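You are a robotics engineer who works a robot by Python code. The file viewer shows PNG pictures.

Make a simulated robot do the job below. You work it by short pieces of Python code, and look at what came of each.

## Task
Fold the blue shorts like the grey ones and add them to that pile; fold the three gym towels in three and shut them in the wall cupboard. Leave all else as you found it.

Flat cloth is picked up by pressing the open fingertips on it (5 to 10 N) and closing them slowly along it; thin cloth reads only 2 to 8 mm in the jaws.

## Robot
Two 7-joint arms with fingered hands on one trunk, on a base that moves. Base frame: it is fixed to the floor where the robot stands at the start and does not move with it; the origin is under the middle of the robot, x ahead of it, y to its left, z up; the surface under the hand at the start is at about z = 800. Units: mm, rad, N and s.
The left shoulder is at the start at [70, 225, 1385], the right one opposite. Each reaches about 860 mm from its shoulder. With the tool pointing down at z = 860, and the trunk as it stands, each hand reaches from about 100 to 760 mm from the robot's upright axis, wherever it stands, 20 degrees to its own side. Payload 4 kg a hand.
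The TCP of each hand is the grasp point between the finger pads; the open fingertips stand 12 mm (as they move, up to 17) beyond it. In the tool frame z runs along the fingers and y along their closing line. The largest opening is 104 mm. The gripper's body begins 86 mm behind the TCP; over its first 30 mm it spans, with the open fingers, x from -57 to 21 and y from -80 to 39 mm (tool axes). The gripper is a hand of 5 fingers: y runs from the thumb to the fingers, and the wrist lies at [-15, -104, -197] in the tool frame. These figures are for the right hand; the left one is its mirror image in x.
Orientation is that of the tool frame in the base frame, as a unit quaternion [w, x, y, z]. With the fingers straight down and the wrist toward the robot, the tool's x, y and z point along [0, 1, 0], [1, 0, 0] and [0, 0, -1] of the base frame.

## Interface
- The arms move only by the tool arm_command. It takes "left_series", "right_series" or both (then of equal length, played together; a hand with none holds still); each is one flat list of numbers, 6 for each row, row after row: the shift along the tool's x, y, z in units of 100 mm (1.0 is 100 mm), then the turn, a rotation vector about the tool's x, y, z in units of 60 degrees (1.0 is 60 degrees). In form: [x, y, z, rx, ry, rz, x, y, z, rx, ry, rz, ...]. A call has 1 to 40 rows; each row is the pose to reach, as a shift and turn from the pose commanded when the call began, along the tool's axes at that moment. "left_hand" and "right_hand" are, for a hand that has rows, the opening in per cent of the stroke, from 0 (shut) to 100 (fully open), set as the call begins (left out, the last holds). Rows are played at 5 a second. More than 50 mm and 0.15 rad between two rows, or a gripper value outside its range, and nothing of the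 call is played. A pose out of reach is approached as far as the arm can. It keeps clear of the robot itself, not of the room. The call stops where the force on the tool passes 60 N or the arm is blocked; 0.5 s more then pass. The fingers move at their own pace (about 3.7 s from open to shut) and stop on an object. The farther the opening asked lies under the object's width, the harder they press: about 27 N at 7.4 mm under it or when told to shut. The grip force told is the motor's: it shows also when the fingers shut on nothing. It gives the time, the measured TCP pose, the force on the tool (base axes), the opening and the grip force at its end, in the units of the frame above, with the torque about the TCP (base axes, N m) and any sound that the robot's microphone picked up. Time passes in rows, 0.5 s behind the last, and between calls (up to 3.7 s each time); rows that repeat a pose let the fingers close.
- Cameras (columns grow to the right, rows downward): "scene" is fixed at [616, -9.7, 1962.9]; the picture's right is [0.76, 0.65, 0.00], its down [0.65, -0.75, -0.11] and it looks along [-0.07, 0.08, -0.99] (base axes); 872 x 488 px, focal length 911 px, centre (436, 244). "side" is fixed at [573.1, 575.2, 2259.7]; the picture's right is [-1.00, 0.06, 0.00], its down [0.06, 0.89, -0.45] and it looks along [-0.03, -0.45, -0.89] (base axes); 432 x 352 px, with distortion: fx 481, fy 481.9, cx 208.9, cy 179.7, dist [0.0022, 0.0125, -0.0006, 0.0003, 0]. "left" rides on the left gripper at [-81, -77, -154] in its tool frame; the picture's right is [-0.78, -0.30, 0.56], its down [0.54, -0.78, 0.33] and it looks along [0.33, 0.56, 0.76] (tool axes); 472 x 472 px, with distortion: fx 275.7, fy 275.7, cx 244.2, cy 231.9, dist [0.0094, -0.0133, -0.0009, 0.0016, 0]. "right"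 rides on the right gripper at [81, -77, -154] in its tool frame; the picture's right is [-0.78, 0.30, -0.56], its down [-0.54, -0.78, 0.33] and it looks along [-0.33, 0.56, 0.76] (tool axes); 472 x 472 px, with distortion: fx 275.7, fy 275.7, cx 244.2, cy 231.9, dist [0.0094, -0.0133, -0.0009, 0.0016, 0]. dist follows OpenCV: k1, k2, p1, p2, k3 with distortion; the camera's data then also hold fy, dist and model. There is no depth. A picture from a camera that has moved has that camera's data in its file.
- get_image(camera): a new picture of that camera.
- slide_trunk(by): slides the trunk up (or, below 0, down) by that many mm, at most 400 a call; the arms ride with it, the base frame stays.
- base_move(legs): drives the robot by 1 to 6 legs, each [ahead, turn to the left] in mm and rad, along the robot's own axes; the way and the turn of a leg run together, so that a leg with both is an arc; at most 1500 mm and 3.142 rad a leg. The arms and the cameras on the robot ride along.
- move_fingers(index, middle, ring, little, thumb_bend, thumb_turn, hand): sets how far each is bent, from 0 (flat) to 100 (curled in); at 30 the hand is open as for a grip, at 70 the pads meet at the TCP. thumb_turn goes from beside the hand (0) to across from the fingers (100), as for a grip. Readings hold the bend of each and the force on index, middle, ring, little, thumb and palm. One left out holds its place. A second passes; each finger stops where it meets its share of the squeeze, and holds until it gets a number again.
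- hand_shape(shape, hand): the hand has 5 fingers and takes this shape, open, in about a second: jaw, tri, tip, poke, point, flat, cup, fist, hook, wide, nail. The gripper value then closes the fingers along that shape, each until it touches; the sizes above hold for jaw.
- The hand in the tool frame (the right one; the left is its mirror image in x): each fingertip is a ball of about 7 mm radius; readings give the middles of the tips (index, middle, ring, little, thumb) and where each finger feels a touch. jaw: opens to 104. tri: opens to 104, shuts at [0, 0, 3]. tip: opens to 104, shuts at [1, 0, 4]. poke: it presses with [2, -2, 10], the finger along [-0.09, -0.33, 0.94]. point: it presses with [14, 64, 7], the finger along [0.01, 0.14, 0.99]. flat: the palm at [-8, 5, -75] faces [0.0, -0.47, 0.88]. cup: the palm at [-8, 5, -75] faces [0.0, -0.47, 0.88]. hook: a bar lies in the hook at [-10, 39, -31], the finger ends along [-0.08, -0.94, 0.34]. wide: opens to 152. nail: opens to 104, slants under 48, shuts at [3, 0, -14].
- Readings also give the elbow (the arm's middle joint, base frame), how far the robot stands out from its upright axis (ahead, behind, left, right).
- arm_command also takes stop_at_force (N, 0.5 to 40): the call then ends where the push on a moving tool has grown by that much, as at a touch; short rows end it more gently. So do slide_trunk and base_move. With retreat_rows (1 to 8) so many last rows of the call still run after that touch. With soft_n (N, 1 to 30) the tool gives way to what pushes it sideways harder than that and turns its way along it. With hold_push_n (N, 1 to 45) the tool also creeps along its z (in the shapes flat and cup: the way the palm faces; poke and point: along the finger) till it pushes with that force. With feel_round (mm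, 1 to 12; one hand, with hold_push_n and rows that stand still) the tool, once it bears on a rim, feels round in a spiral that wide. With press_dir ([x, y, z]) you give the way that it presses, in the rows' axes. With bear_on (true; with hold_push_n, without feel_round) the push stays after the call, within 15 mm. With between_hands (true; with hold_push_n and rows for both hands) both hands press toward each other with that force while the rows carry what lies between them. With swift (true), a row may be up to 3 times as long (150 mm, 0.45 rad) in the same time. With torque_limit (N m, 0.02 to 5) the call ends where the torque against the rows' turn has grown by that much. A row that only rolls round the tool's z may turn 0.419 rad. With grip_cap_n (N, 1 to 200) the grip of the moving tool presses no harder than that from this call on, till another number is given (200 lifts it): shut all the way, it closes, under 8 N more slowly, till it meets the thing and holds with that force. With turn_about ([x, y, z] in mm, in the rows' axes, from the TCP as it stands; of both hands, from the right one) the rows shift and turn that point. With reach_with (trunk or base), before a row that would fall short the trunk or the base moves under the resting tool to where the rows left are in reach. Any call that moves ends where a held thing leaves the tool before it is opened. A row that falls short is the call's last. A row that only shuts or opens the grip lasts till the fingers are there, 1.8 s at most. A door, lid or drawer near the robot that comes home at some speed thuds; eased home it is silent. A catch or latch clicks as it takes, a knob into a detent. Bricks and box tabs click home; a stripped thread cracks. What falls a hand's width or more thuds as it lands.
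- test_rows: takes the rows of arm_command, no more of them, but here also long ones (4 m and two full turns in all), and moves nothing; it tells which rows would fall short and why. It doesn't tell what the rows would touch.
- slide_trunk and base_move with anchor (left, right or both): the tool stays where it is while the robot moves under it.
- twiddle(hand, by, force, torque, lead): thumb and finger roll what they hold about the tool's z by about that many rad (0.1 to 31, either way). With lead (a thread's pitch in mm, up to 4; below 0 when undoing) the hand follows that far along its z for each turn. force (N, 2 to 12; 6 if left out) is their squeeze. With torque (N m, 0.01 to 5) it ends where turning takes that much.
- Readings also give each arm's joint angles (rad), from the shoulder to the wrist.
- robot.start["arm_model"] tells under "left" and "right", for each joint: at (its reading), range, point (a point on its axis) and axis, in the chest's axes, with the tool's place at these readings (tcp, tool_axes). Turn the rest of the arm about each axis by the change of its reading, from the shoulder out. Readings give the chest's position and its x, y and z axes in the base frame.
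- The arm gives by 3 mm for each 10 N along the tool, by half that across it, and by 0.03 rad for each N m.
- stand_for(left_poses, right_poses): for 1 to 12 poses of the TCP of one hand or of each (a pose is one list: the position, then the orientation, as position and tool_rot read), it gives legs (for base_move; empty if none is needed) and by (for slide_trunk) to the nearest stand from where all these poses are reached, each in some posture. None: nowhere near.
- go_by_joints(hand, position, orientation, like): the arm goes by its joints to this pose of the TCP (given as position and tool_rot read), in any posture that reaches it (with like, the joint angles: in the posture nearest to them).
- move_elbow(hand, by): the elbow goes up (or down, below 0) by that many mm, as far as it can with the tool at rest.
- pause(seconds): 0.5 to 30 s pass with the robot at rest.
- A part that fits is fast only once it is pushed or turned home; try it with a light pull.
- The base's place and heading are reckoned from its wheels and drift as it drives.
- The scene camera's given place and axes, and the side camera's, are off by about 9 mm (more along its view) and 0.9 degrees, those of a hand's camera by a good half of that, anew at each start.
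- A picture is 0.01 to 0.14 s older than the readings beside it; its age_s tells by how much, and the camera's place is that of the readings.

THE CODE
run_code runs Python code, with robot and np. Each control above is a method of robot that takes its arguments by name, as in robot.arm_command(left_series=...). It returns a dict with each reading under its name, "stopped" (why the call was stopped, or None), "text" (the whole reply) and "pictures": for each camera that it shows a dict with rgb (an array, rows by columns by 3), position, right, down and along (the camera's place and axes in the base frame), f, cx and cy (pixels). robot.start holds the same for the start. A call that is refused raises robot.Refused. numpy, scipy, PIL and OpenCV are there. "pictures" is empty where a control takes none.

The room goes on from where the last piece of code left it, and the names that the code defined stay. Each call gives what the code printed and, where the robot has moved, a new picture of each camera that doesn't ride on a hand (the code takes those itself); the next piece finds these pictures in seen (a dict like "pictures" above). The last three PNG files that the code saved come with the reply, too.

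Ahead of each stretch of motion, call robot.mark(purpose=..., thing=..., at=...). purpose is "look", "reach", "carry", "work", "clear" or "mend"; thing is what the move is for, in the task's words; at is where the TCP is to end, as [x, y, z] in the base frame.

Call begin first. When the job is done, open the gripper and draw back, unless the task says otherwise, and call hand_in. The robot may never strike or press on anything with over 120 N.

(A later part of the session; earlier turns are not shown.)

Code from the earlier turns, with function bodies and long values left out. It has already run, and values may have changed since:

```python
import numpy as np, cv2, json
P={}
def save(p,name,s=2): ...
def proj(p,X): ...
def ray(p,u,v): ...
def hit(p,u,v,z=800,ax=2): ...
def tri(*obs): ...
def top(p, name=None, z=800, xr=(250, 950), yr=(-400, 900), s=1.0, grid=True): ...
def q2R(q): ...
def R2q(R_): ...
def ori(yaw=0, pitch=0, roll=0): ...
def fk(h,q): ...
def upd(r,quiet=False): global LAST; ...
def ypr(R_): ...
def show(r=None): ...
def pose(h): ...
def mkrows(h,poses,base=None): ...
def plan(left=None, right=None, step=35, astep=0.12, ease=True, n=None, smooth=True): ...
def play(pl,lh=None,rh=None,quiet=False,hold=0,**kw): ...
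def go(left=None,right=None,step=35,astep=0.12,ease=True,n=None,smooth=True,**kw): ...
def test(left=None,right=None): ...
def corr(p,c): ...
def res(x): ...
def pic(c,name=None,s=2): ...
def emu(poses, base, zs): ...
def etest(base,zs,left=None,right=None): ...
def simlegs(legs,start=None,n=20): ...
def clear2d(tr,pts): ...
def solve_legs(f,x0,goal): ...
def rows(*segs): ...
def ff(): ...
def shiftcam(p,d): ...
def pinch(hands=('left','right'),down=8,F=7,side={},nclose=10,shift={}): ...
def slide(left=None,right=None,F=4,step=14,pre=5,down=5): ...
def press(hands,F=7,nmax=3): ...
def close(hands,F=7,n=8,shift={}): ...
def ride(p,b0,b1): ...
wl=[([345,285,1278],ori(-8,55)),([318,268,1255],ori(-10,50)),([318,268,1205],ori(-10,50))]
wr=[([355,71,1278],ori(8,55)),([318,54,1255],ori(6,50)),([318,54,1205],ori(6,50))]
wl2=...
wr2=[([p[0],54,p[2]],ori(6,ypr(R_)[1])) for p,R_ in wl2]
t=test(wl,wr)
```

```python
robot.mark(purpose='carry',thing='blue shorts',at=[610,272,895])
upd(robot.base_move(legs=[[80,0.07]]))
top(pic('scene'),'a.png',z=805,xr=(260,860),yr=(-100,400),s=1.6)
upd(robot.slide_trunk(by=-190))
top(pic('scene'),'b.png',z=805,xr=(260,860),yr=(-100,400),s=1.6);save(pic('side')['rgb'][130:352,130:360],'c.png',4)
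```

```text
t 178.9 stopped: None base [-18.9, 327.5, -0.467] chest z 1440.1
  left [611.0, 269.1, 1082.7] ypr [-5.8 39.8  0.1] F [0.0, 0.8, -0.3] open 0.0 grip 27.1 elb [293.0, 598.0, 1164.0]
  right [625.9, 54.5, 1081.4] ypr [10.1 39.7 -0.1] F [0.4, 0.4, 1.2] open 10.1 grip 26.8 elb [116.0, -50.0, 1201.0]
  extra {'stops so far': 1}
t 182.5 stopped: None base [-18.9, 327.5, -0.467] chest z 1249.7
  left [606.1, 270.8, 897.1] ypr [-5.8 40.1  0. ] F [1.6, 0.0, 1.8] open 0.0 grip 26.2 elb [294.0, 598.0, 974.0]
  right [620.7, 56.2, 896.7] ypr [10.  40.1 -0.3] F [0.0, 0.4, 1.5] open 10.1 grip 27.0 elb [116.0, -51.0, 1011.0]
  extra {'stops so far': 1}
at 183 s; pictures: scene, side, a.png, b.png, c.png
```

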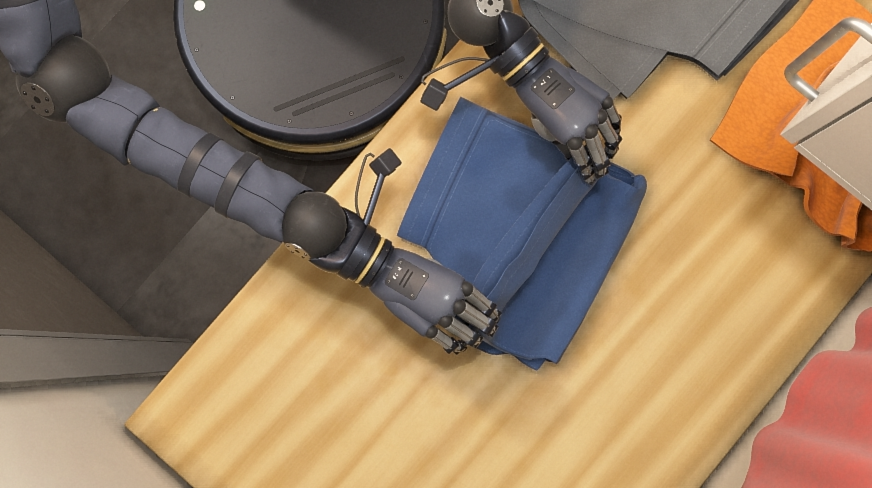

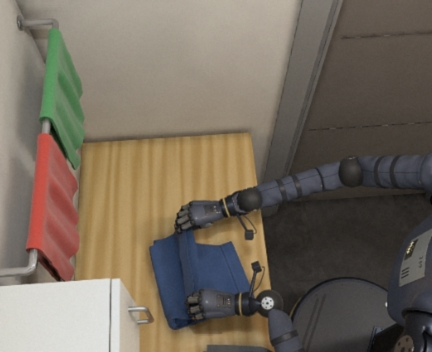

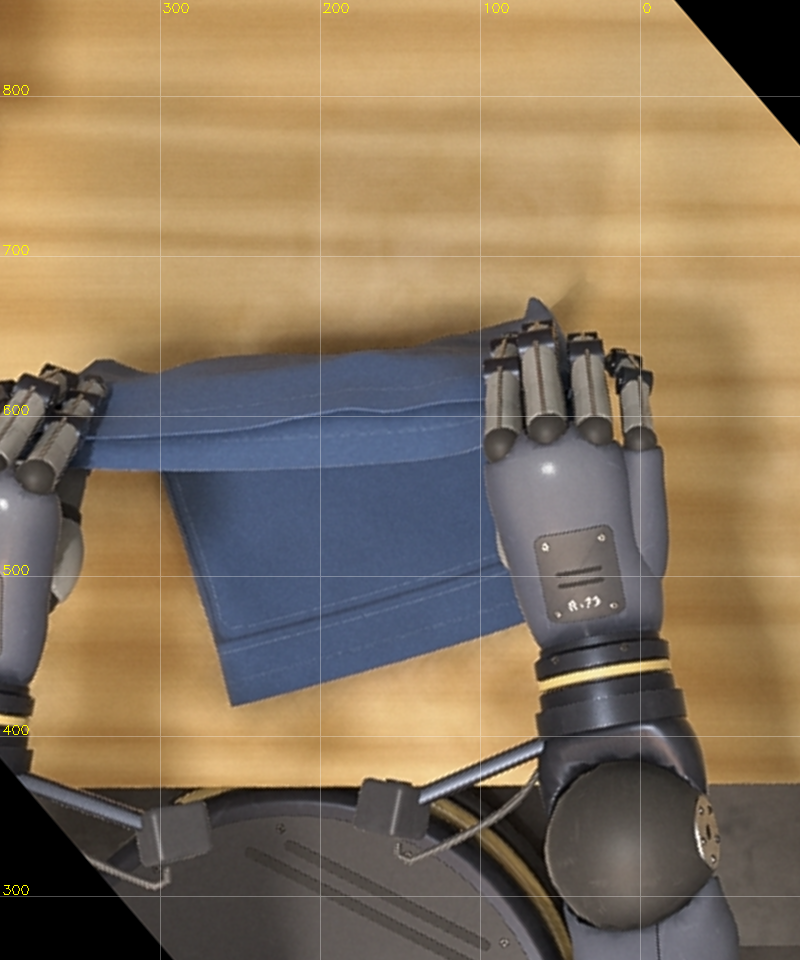

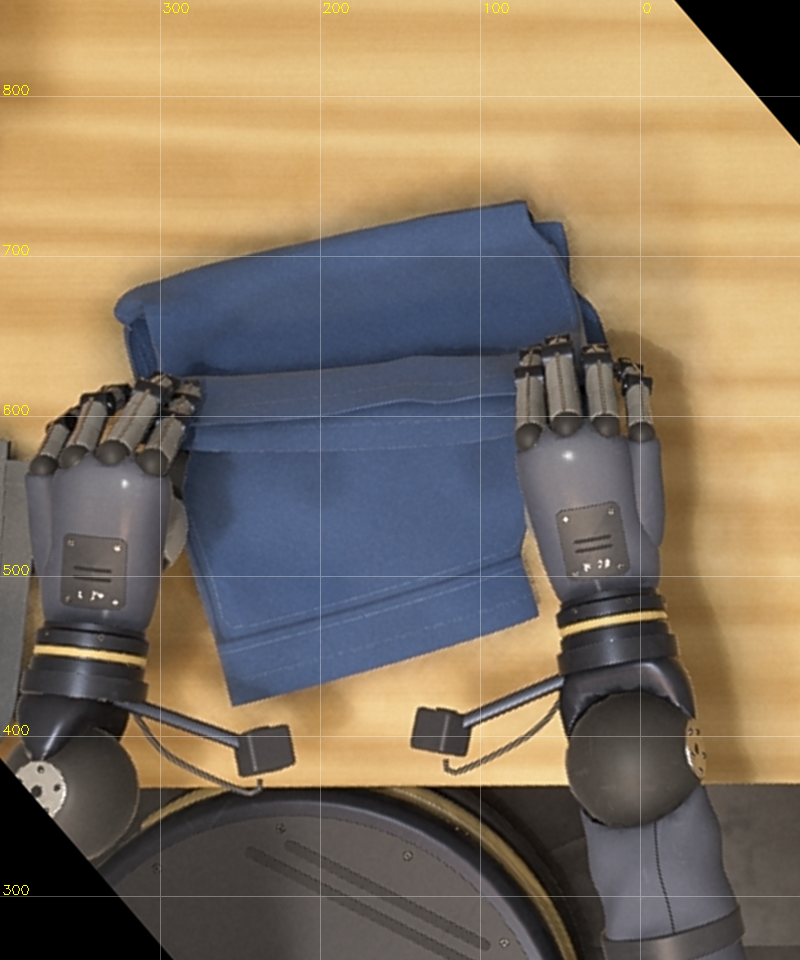

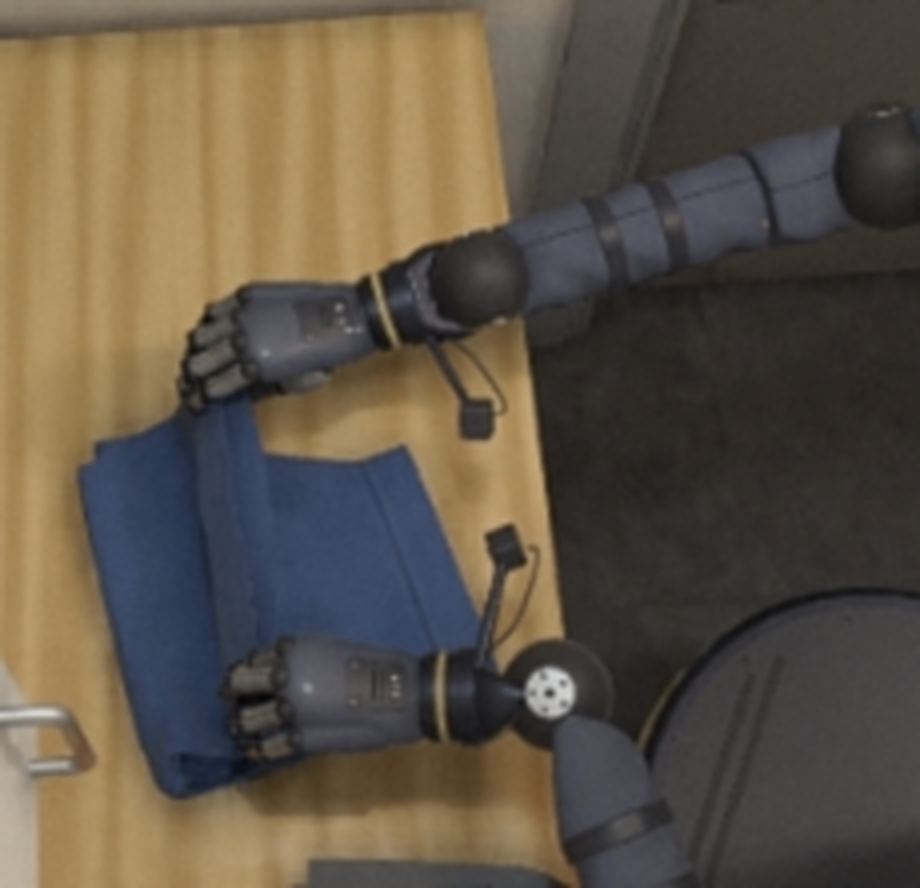

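```python
robot.mark(purpose='clear',thing='blue shorts',at=[575,262,845])
go(left=[([570,262,848],ori(0,40))],right=[([612,52,848],ori(14,40))],step=20,quiet=True)
go(left=[([568,262,848],ori(0,40))],right=[([610,52,848],ori(14,40))],n=5,lh=40,rh=40,quiet=True)
robot.mark(purpose='reach',thing='blue shorts',at=[490,245,850])
wl=[([520,262,872],ori(-3,35)),([490,245,870],ori(-5,0))];wr=[([560,55,872],ori(20,35)),([525,95,870],ori(35,0))]
t=test(wl,wr)
if 'every row' in t['text']: go(left=wl,right=wr,step=25,lh=25,rh=25)
top(pic('scene'),'b.png',z=805,xr=(260,860),yr=(-100,400),s=1.6);pic('left','a.png');pic('right','c.png')
```

```text
every row is in reach
t 188.4 stopped: None base [-18.9, 327.5, -0.467] chest z 1250.1
  left [489.5, 244.7, 870.7] ypr [-5.2  0.  -0.2] F [0.3, -2.9, 1.4] open 25.6 grip 0.1 elb [281.0, 538.0, 952.0]
  right [524.3, 95.1, 870.3] ypr [35.2 -0.2 -0.1] F [0.4, -0.8, 1.7] open 24.5 grip 0.1 elb [206.0, -98.0, 1220.0]
  extra {"left joints allow a turn about the tool's z of": [4.363, -0.873], "right joints allow a turn about the tool's z of": [0.0, -0.873], 'stops so far': 1}
at 188 s; pictures: scene, side, b.png, a.png, c.png
```

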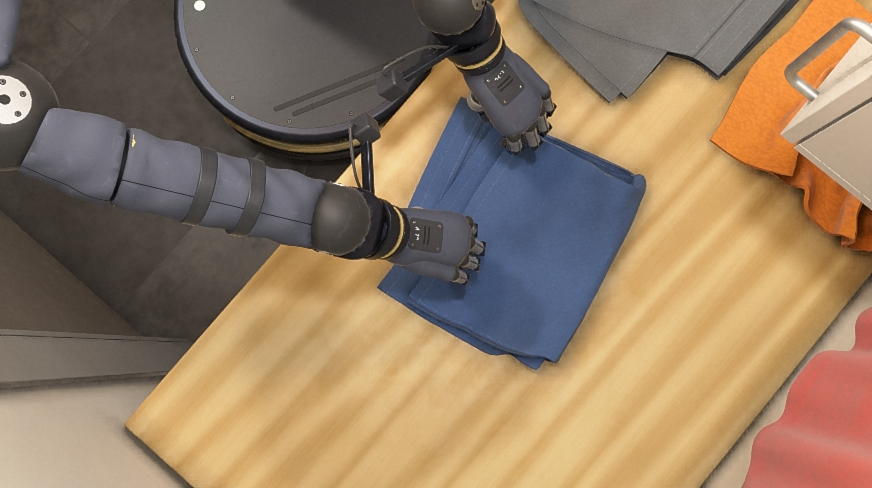

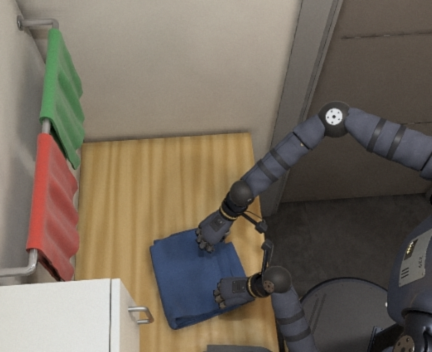

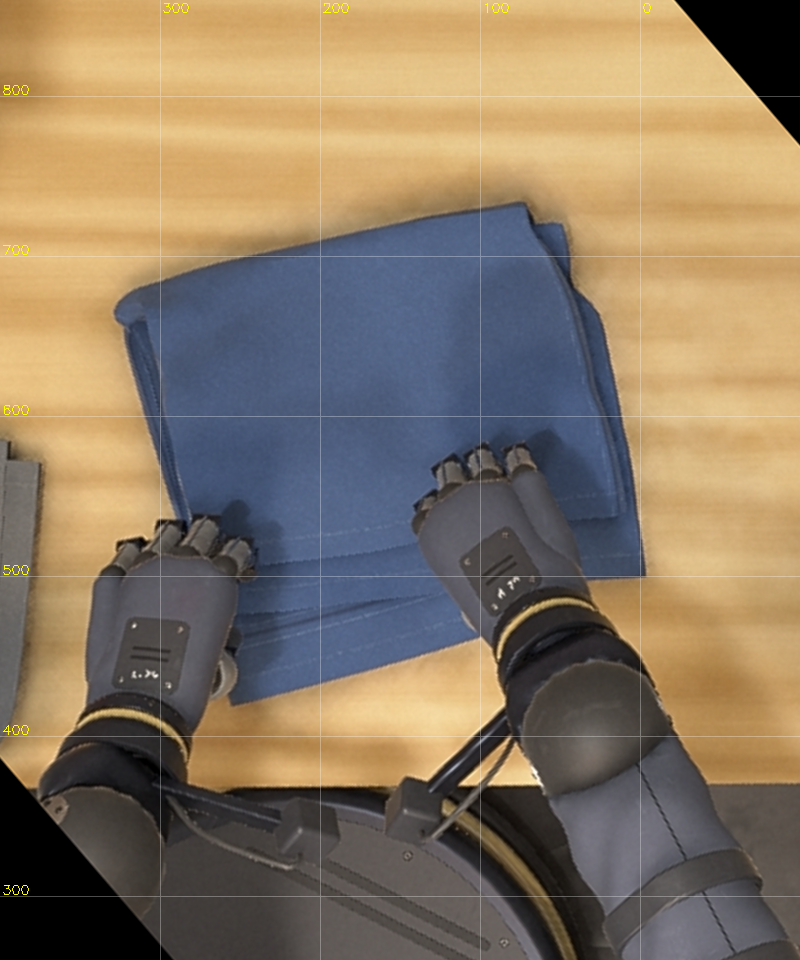

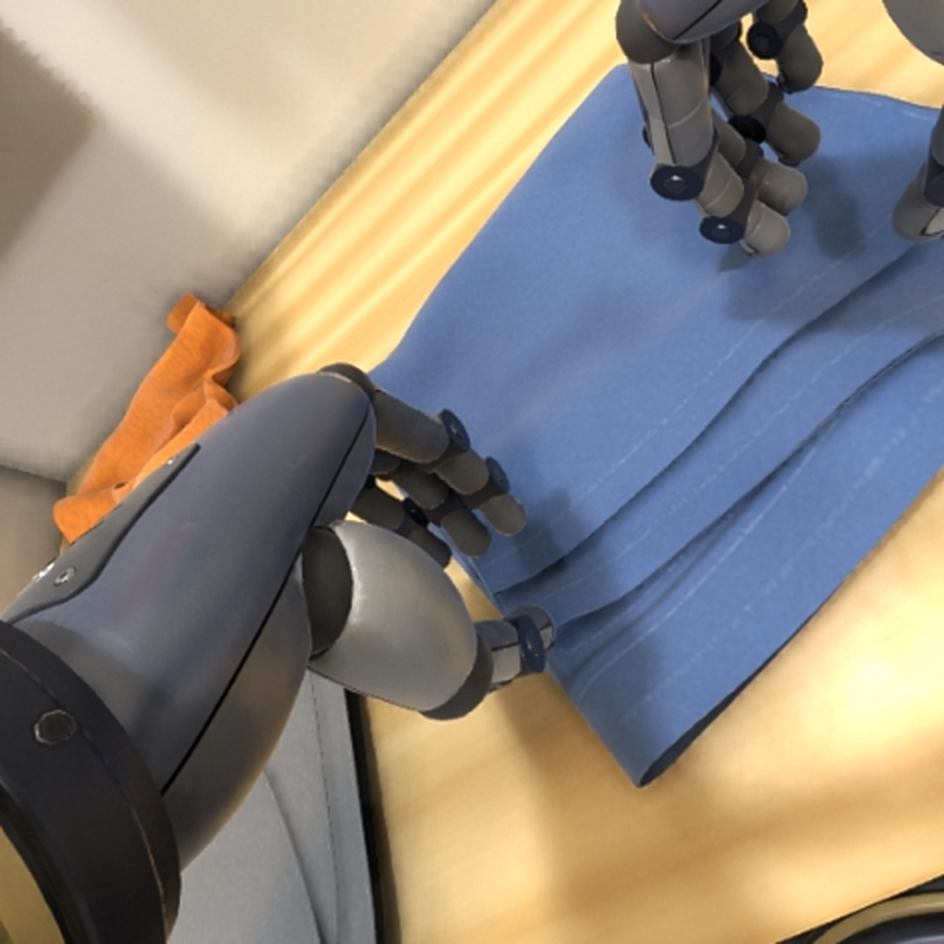

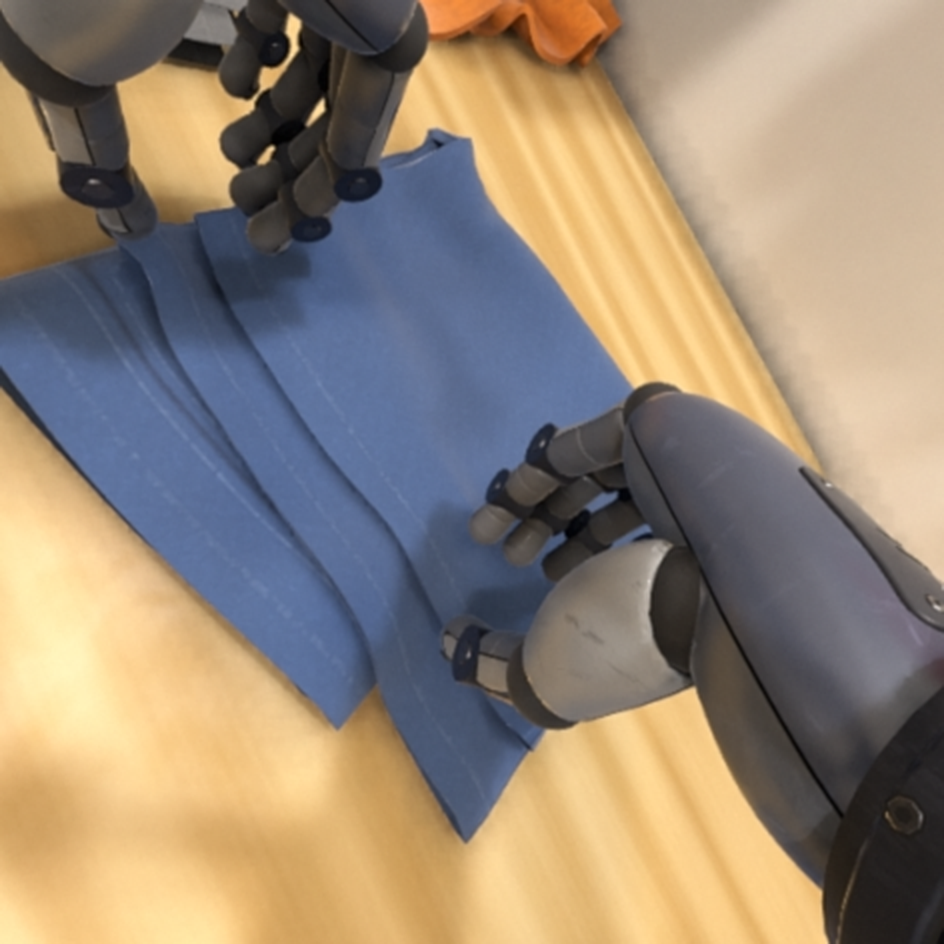

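```python
robot.mark(purpose='carry',thing='blue shorts',at=[440,225,820])
wl=[([528,236,850],ori(-5)),([530,235,828],ori(-5))];wr=[([574,78,850],ori(33)),([580,75,828],ori(33))]
wl2=[([439,225,828],ori(-21))];wr2=[([444,57,828],ori(18))]
t=test(wl+wl2,wr+wr2)
if 'every row' in t['text']:
    go(left=wl,right=wr,step=25,lh=35,rh=35,quiet=True)
    go(left=[([530,235,820],None)],right=[([580,75,820],None)],n=2,quiet=True)
    press(['left','right'],5)
    zl,zr=pose('left')[0][2],pose('right')[0][2]
    slide(left=[([439,225,zl],ori(-21))],right=[([444,57,zr],ori(18))],F=5,step=11,pre=0,down=0)
top(pic('scene'),'b.png',z=805,xr=(260,860),yr=(-100,400),s=1.6);pic('left','a.png');pic('right','c.png')
```

```text
every row is in reach
t 191.9 stopped: None base [-18.9, 327.5, -0.467] chest z 1250.1
  left [529.7, 234.9, 820.2] ypr [-4.9  0.  -0.2] F [1.8, -1.1, 5.5] open 35.0 grip 0.0 elb [285.0, 527.0, 953.0]
  right [580.1, 75.5, 820.3] ypr [33.1  0.4  0.2] F [0.2, -0.6, 3.7] open 35.1 grip 0.1 elb [220.0, -41.0, 1141.0]
t 195.4 stopped: None base [-18.8, 327.5, -0.467] chest z 1250.1
  left [439.8, 225.1, 819.3] ypr [-20.8   0.    0.3] F [2.3, -1.5, 3.7] open 32.1 grip 5.5 elb [254.0, 563.0, 945.0]
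  right [445.7, 57.1, 819.1] ypr [18.1  0.3  0.1] F [1.4, 0.7, 6.1] open 35.3 grip 0.0 elb [146.0, -154.0, 1184.0]
  extra {"left joints allow a turn about the tool's z of": [4.189, -1.222], "right joints allow a turn about the tool's z of": [2.967, -0.175], 'stops so far': 1}
at 196 s; pictures: scene, side, b.png, a.png, c.png
```

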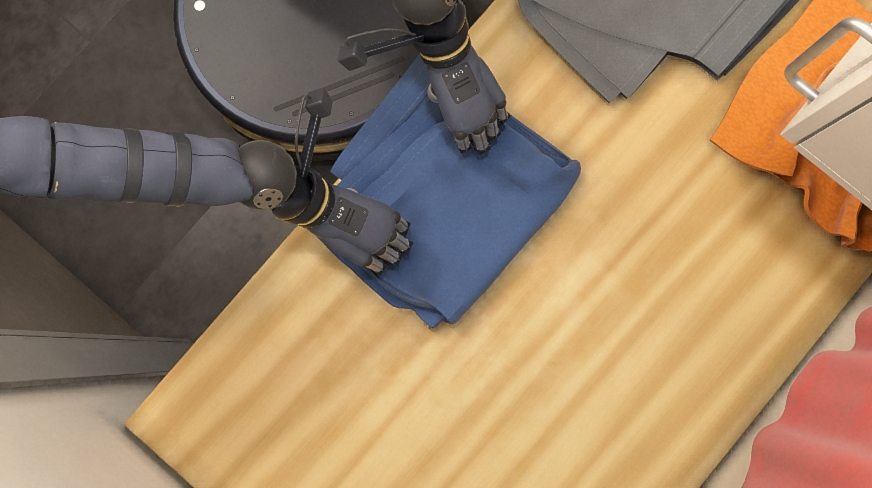

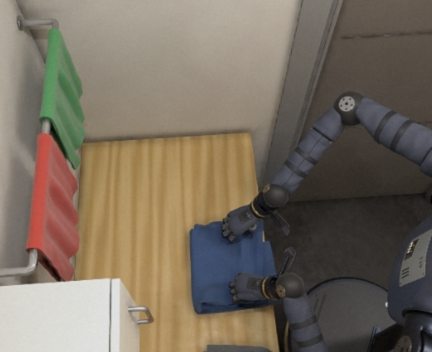

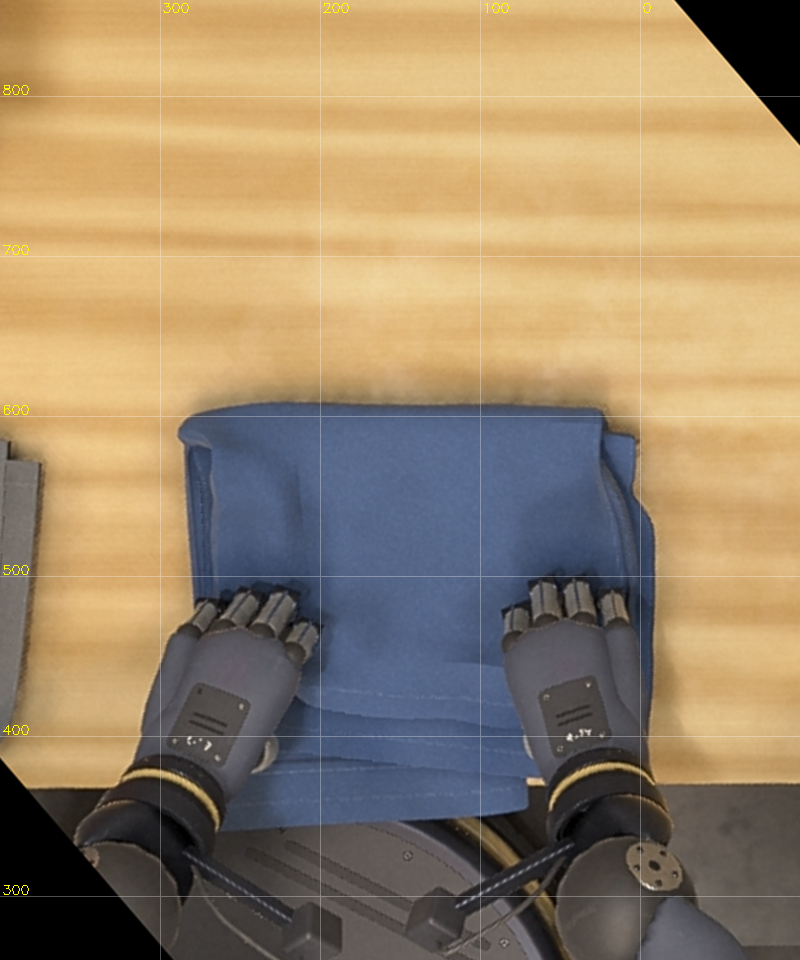

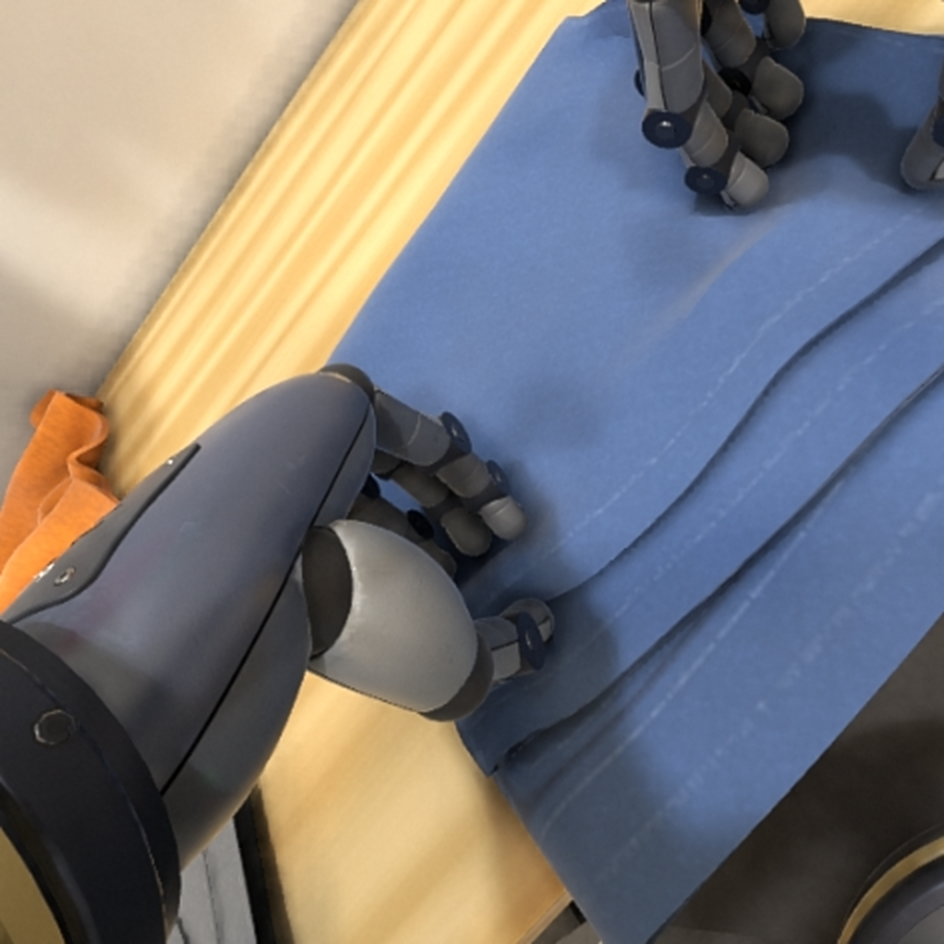

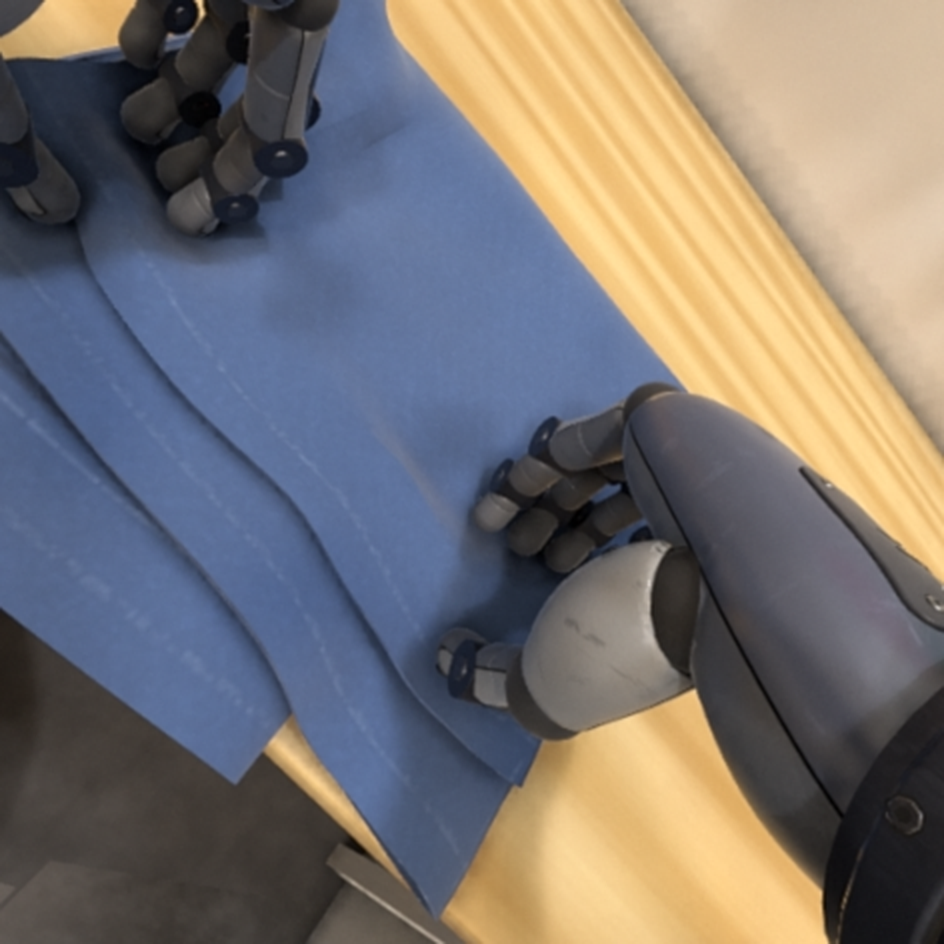

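```python
robot.mark(purpose='carry',thing='blue shorts',at=[431,225,819])
slide(left=[([429,225,819.3],ori(-22))],right=[([429,57,819.1],ori(17))],F=5,step=6,pre=0,down=0)
robot.mark(purpose='reach',thing='blue shorts',at=[305,250,795])
Ol,Or=ori(-16,75),ori(14,75)
wl=[([428,227,855],ori(-22,5)),([340,255,868],ori(-20,40)),([300,258,830],ori(-17,65)),([300,256,797],Ol)]
wr=[([428,57,855],ori(17,5)),([340,75,868],ori(15,40)),([300,80,830],ori(14,65)),([300,83,797],Or)]
t=test(wl,wr)
if 'every row' in t['text']: go(left=wl,right=wr,lh=65,rh=65)
top(pic('scene'),'b.png',z=805,xr=(260,660),yr=(-100,400),s=2);pic('left','a.png');pic('right','c.png')
```

```text
t 197.2 stopped: None base [-18.8, 327.5, -0.467] chest z 1250.1
  left [429.3, 225.3, 819.7] ypr [-22.2   0.2   0. ] F [3.5, -2.3, 5.3] open 25.3 grip 0.6 elb [249.0, 568.0, 945.0]
  right [428.6, 57.3, 819.5] ypr [16.7 -0.1 -0.1] F [1.7, 0.8, 4.8] open 35.3 grip 0.0 elb [133.0, -162.0, 1178.0]
  extra {"left joints allow a turn about the tool's z of": [4.363, -1.222], "right joints allow a turn about the tool's z of": [3.142, -0.349], 'stops so far': 1}
every row is in reach
t 200.6 stopped: None base [-18.9, 327.5, -0.467] chest z 1250.2
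  left [298.6, 255.9, 795.5] ypr [-16.2  74.7   0. ] F [0.8, 2.9, 2.2] open 68.4 grip 0.2 elb [129.0, 579.0, 931.0]
  right [298.1, 81.7, 794.9] ypr [14.2 74.6 -0.1] F [3.1, -1.0, 3.2] open 69.3 grip 0.0 elb [-90.0, -89.0, 977.0]
  extra {"left joints allow a turn about the tool's z of": [1.745, -1.047], "right joints allow a turn about the tool's z of": [0.524, -2.967], 'stops so far': 1}
at 201 s; pictures: scene, side, b.png, a.png, c.png
```

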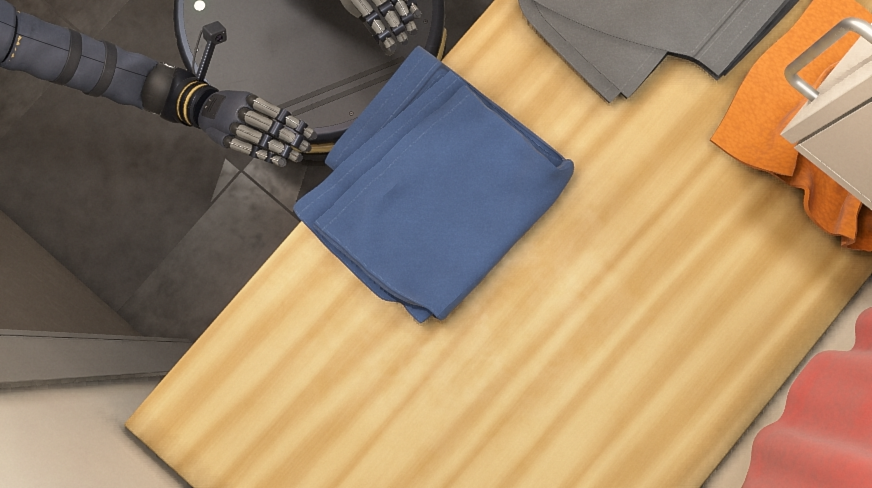

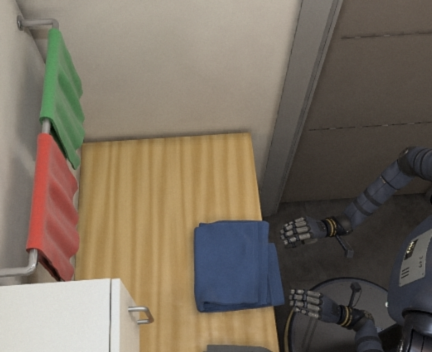

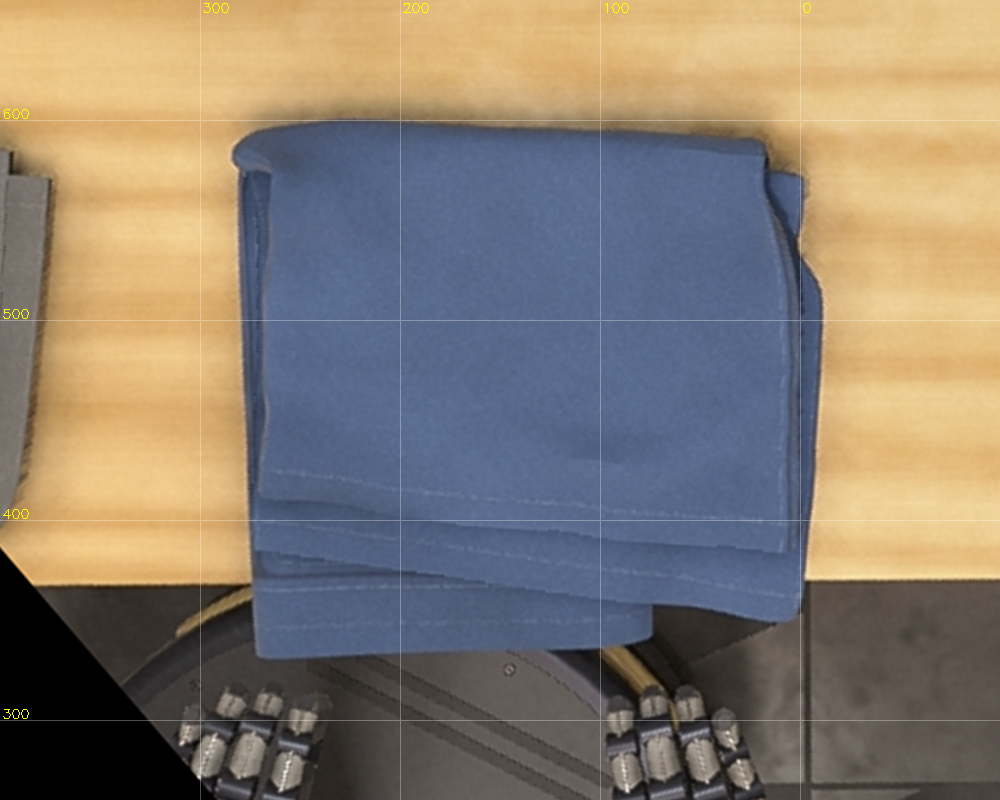

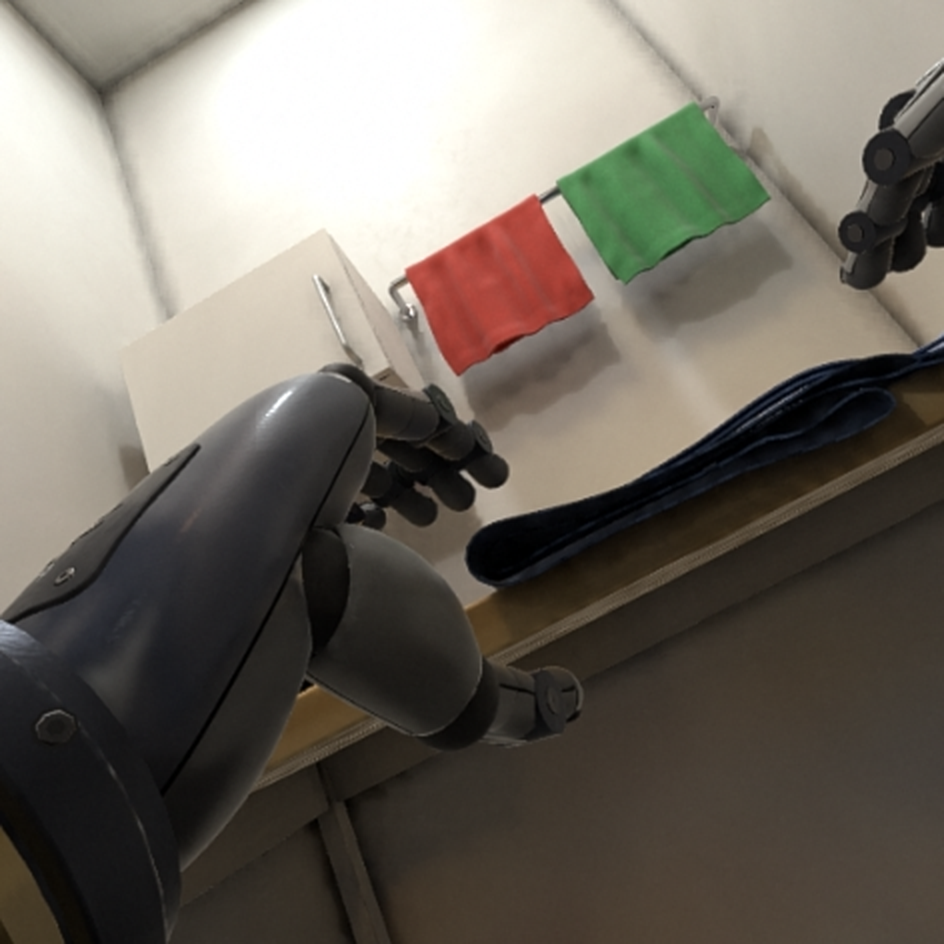

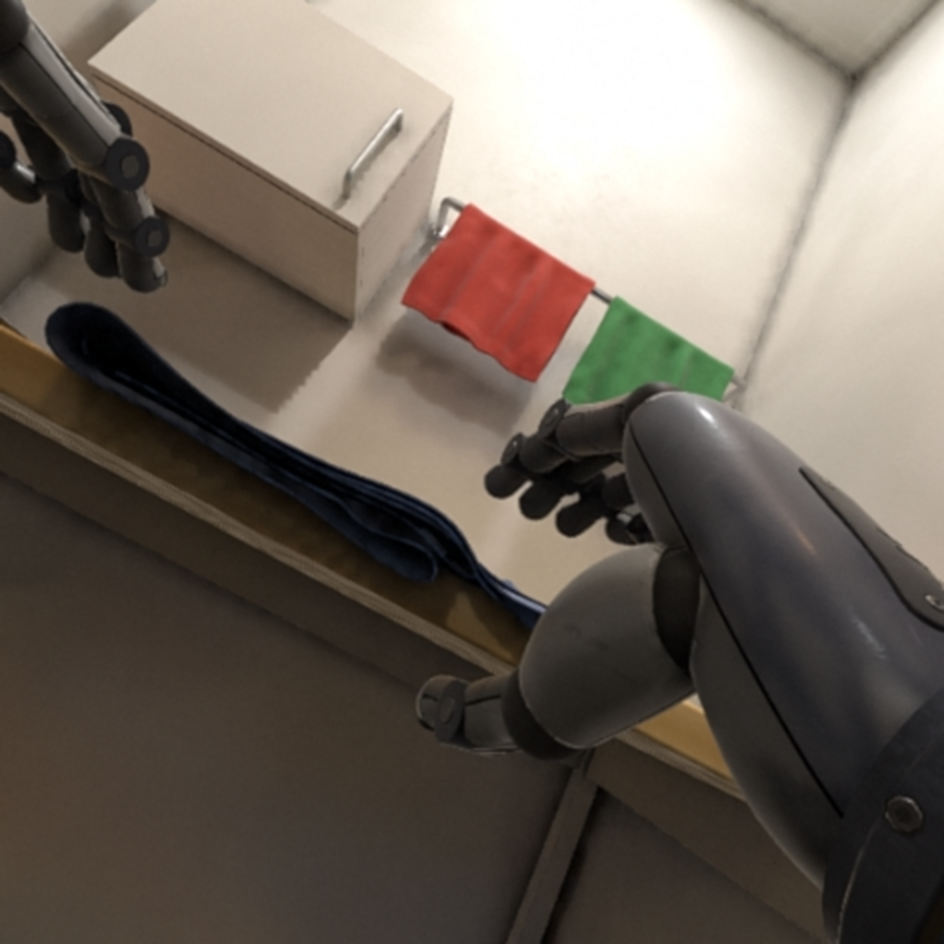

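```python
Lh,Rh=P['left'],P['right']
print('lower outer',tri((Lh,894/2,402/2),(Rh,438/2,572/2)))
print('loop',tri((Lh,468/2,556/2),(Rh,46/2,326/2)))
for c in (Lh,Rh):
    print([hit(c,u/2,v/2,368,0) for u,v in ([(490,597),(505,648),(900,393)] if c is Lh else [(20,342),(10,392),(500,610)])])
g=lambda a:(255*(a/255.)**0.55).astype(np.uint8)
save(g(Rh['rgb'][210:330,130:290]),'a.png',7);save(g(Lh['rgb'][150:310,220:472]),'b.png',5)
```

```text
lower outer (array([351.5,  91.6, 789.9]), [1.3, 1.3])
loop (array([333.9, 270.8, 806. ]), [5.5, 5.5])
[array([368. , 277. , 797.2]), array([368. , 280.7, 774.2]), array([368. ,  78. , 792.5])]
[array([368. , 295.6, 795.2]), array([368. , 284.9, 775. ]), array([368. ,  55.1, 791.3])]
at 201 s; pictures: a.png, b.png
```

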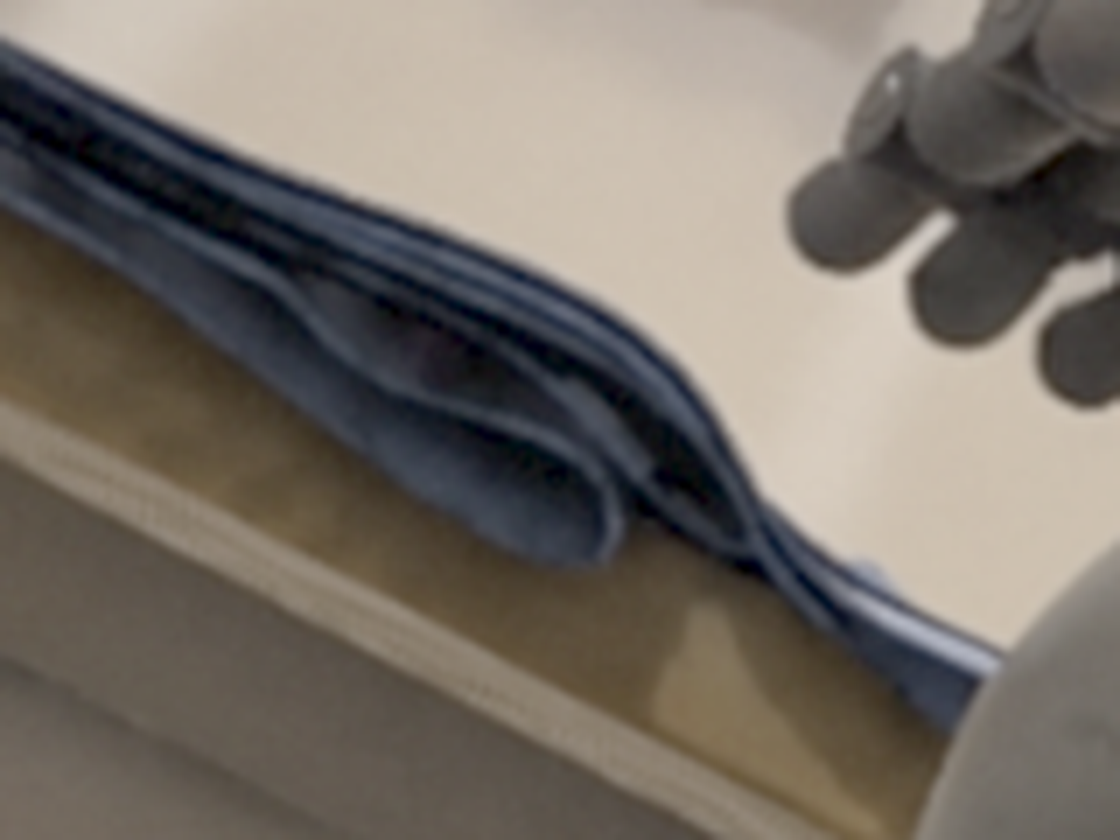

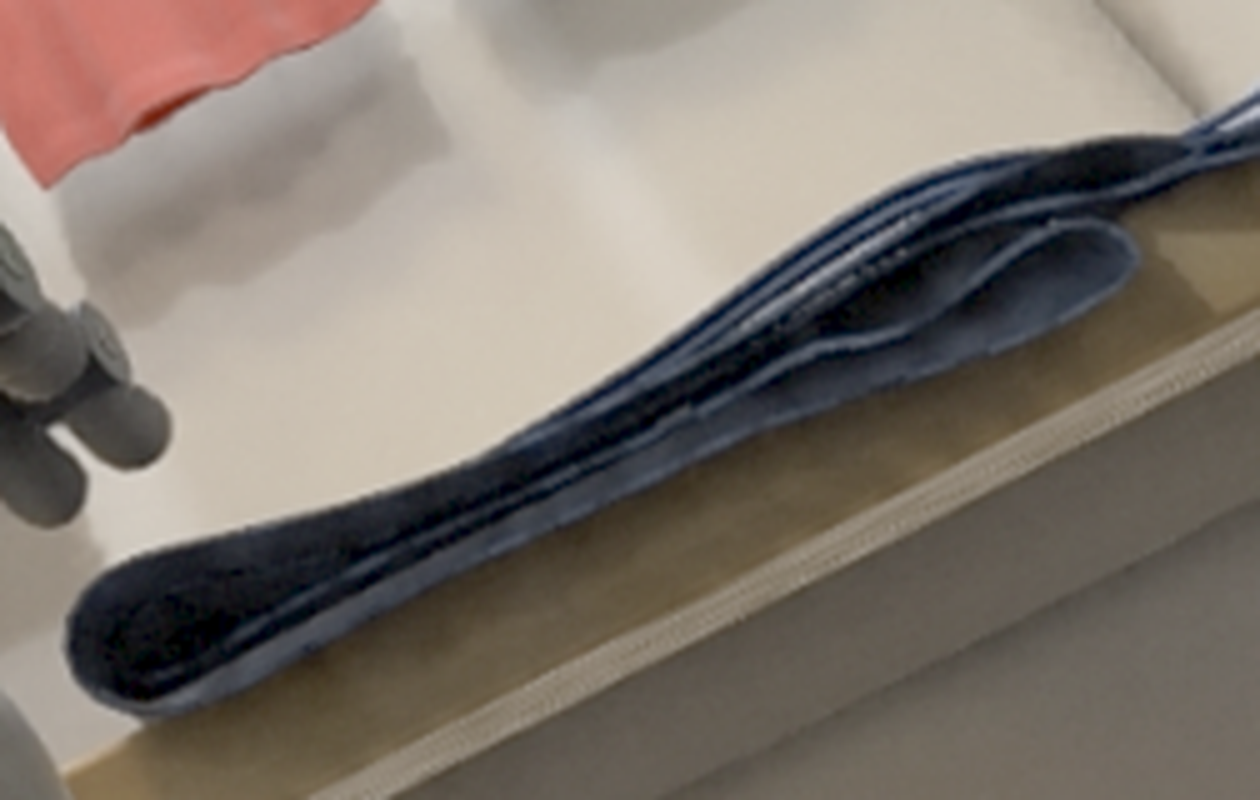

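```python
Ol,Or=ori(-18,78),ori(18,78)
robot.mark(purpose='reach',thing='blue shorts',at=[356,250,805])
wl=[([325,258,804],Ol),([355,250,805],Ol)];wr=[([325,108,800],Or),([354,118,801],Or)]
t=test(wl,wr)
if 'every row' in t['text']:
    go(left=wl,right=wr,step=18,lh=40,rh=40,quiet=True)
    go(left=[wl[-1]],right=[wr[-1]],n=8,lh=0,rh=0);ff()
    robot.mark(purpose='carry',thing='blue shorts',at=[335,250,880])
    go(left=[([345,250,830],Ol),([335,250,880],Ol)],right=[([344,118,828],Or),([334,118,880],Or)],step=18)
top(pic('scene'),'b.png',z=805,xr=(260,660),yr=(-100,400),s=2);pic('left','a.png');pic('right','c.png')
```

```text
every row is in reach
t 205.9 stopped: None base [-18.8, 327.5, -0.467] chest z 1250.5
  left [354.3, 250.5, 808.0] ypr [-17.8  78.4  -0.1] F [2.7, 2.5, 11.1] open 0.0 grip 26.8 elb [164.0, 579.0, 931.0]
  right [354.3, 118.3, 805.6] ypr [17.7 78.7 -0.3] F [3.6, 0.7, 10.6] open 0.0 grip 26.8 elb [-25.0, -72.9, 968.0]
  extra {"left joints allow a turn about the tool's z of": [1.571, -1.047], "right joints allow a turn about the tool's z of": [0.349, -2.967], 'stops so far': 1}
   left ff [0.0, 0.0, 0.0, 0.0, 0.0, 0.0] tips [[-6.2, 5.0, 5.0], [6.8, 6.0, 6.5], [27.6, 0.4, 0.9], [43.1, 1.6, -12.0], [-2.5, -8.5, 3.8]]
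   right ff [0.0, 0.0, 0.1, 0.1, 0.0, 0.0] tips [[6.5, 8.9, 6.2], [-11.1, 11.1, 4.9], [-27.8, 5.4, 0.7], [-43.2, 1.4, -11.9], [0.9, -6.1, 1.8]]
t 207.3 stopped: None base [-18.9, 327.5, -0.467] chest z 1250.5
  left [335.7, 249.3, 877.3] ypr [-18.3  77.6   0.2] F [0.4, 2.1, 1.2] open 0.0 grip 27.1 elb [160.0, 615.0, 942.0]
  right [334.8, 117.3, 875.7] ypr [18.1 76.9  0.3] F [1.9, -0.6, 0.9] open 0.0 grip 26.9 elb [-64.0, -120.0, 1000.0]
  extra {"left joints allow a turn about the tool's z of": [4.363, -1.396], "right joints allow a turn about the tool's z of": [4.014, -2.967], 'stops so far': 1}
at 207 s; pictures: scene, side, b.png, a.png, c.png
```

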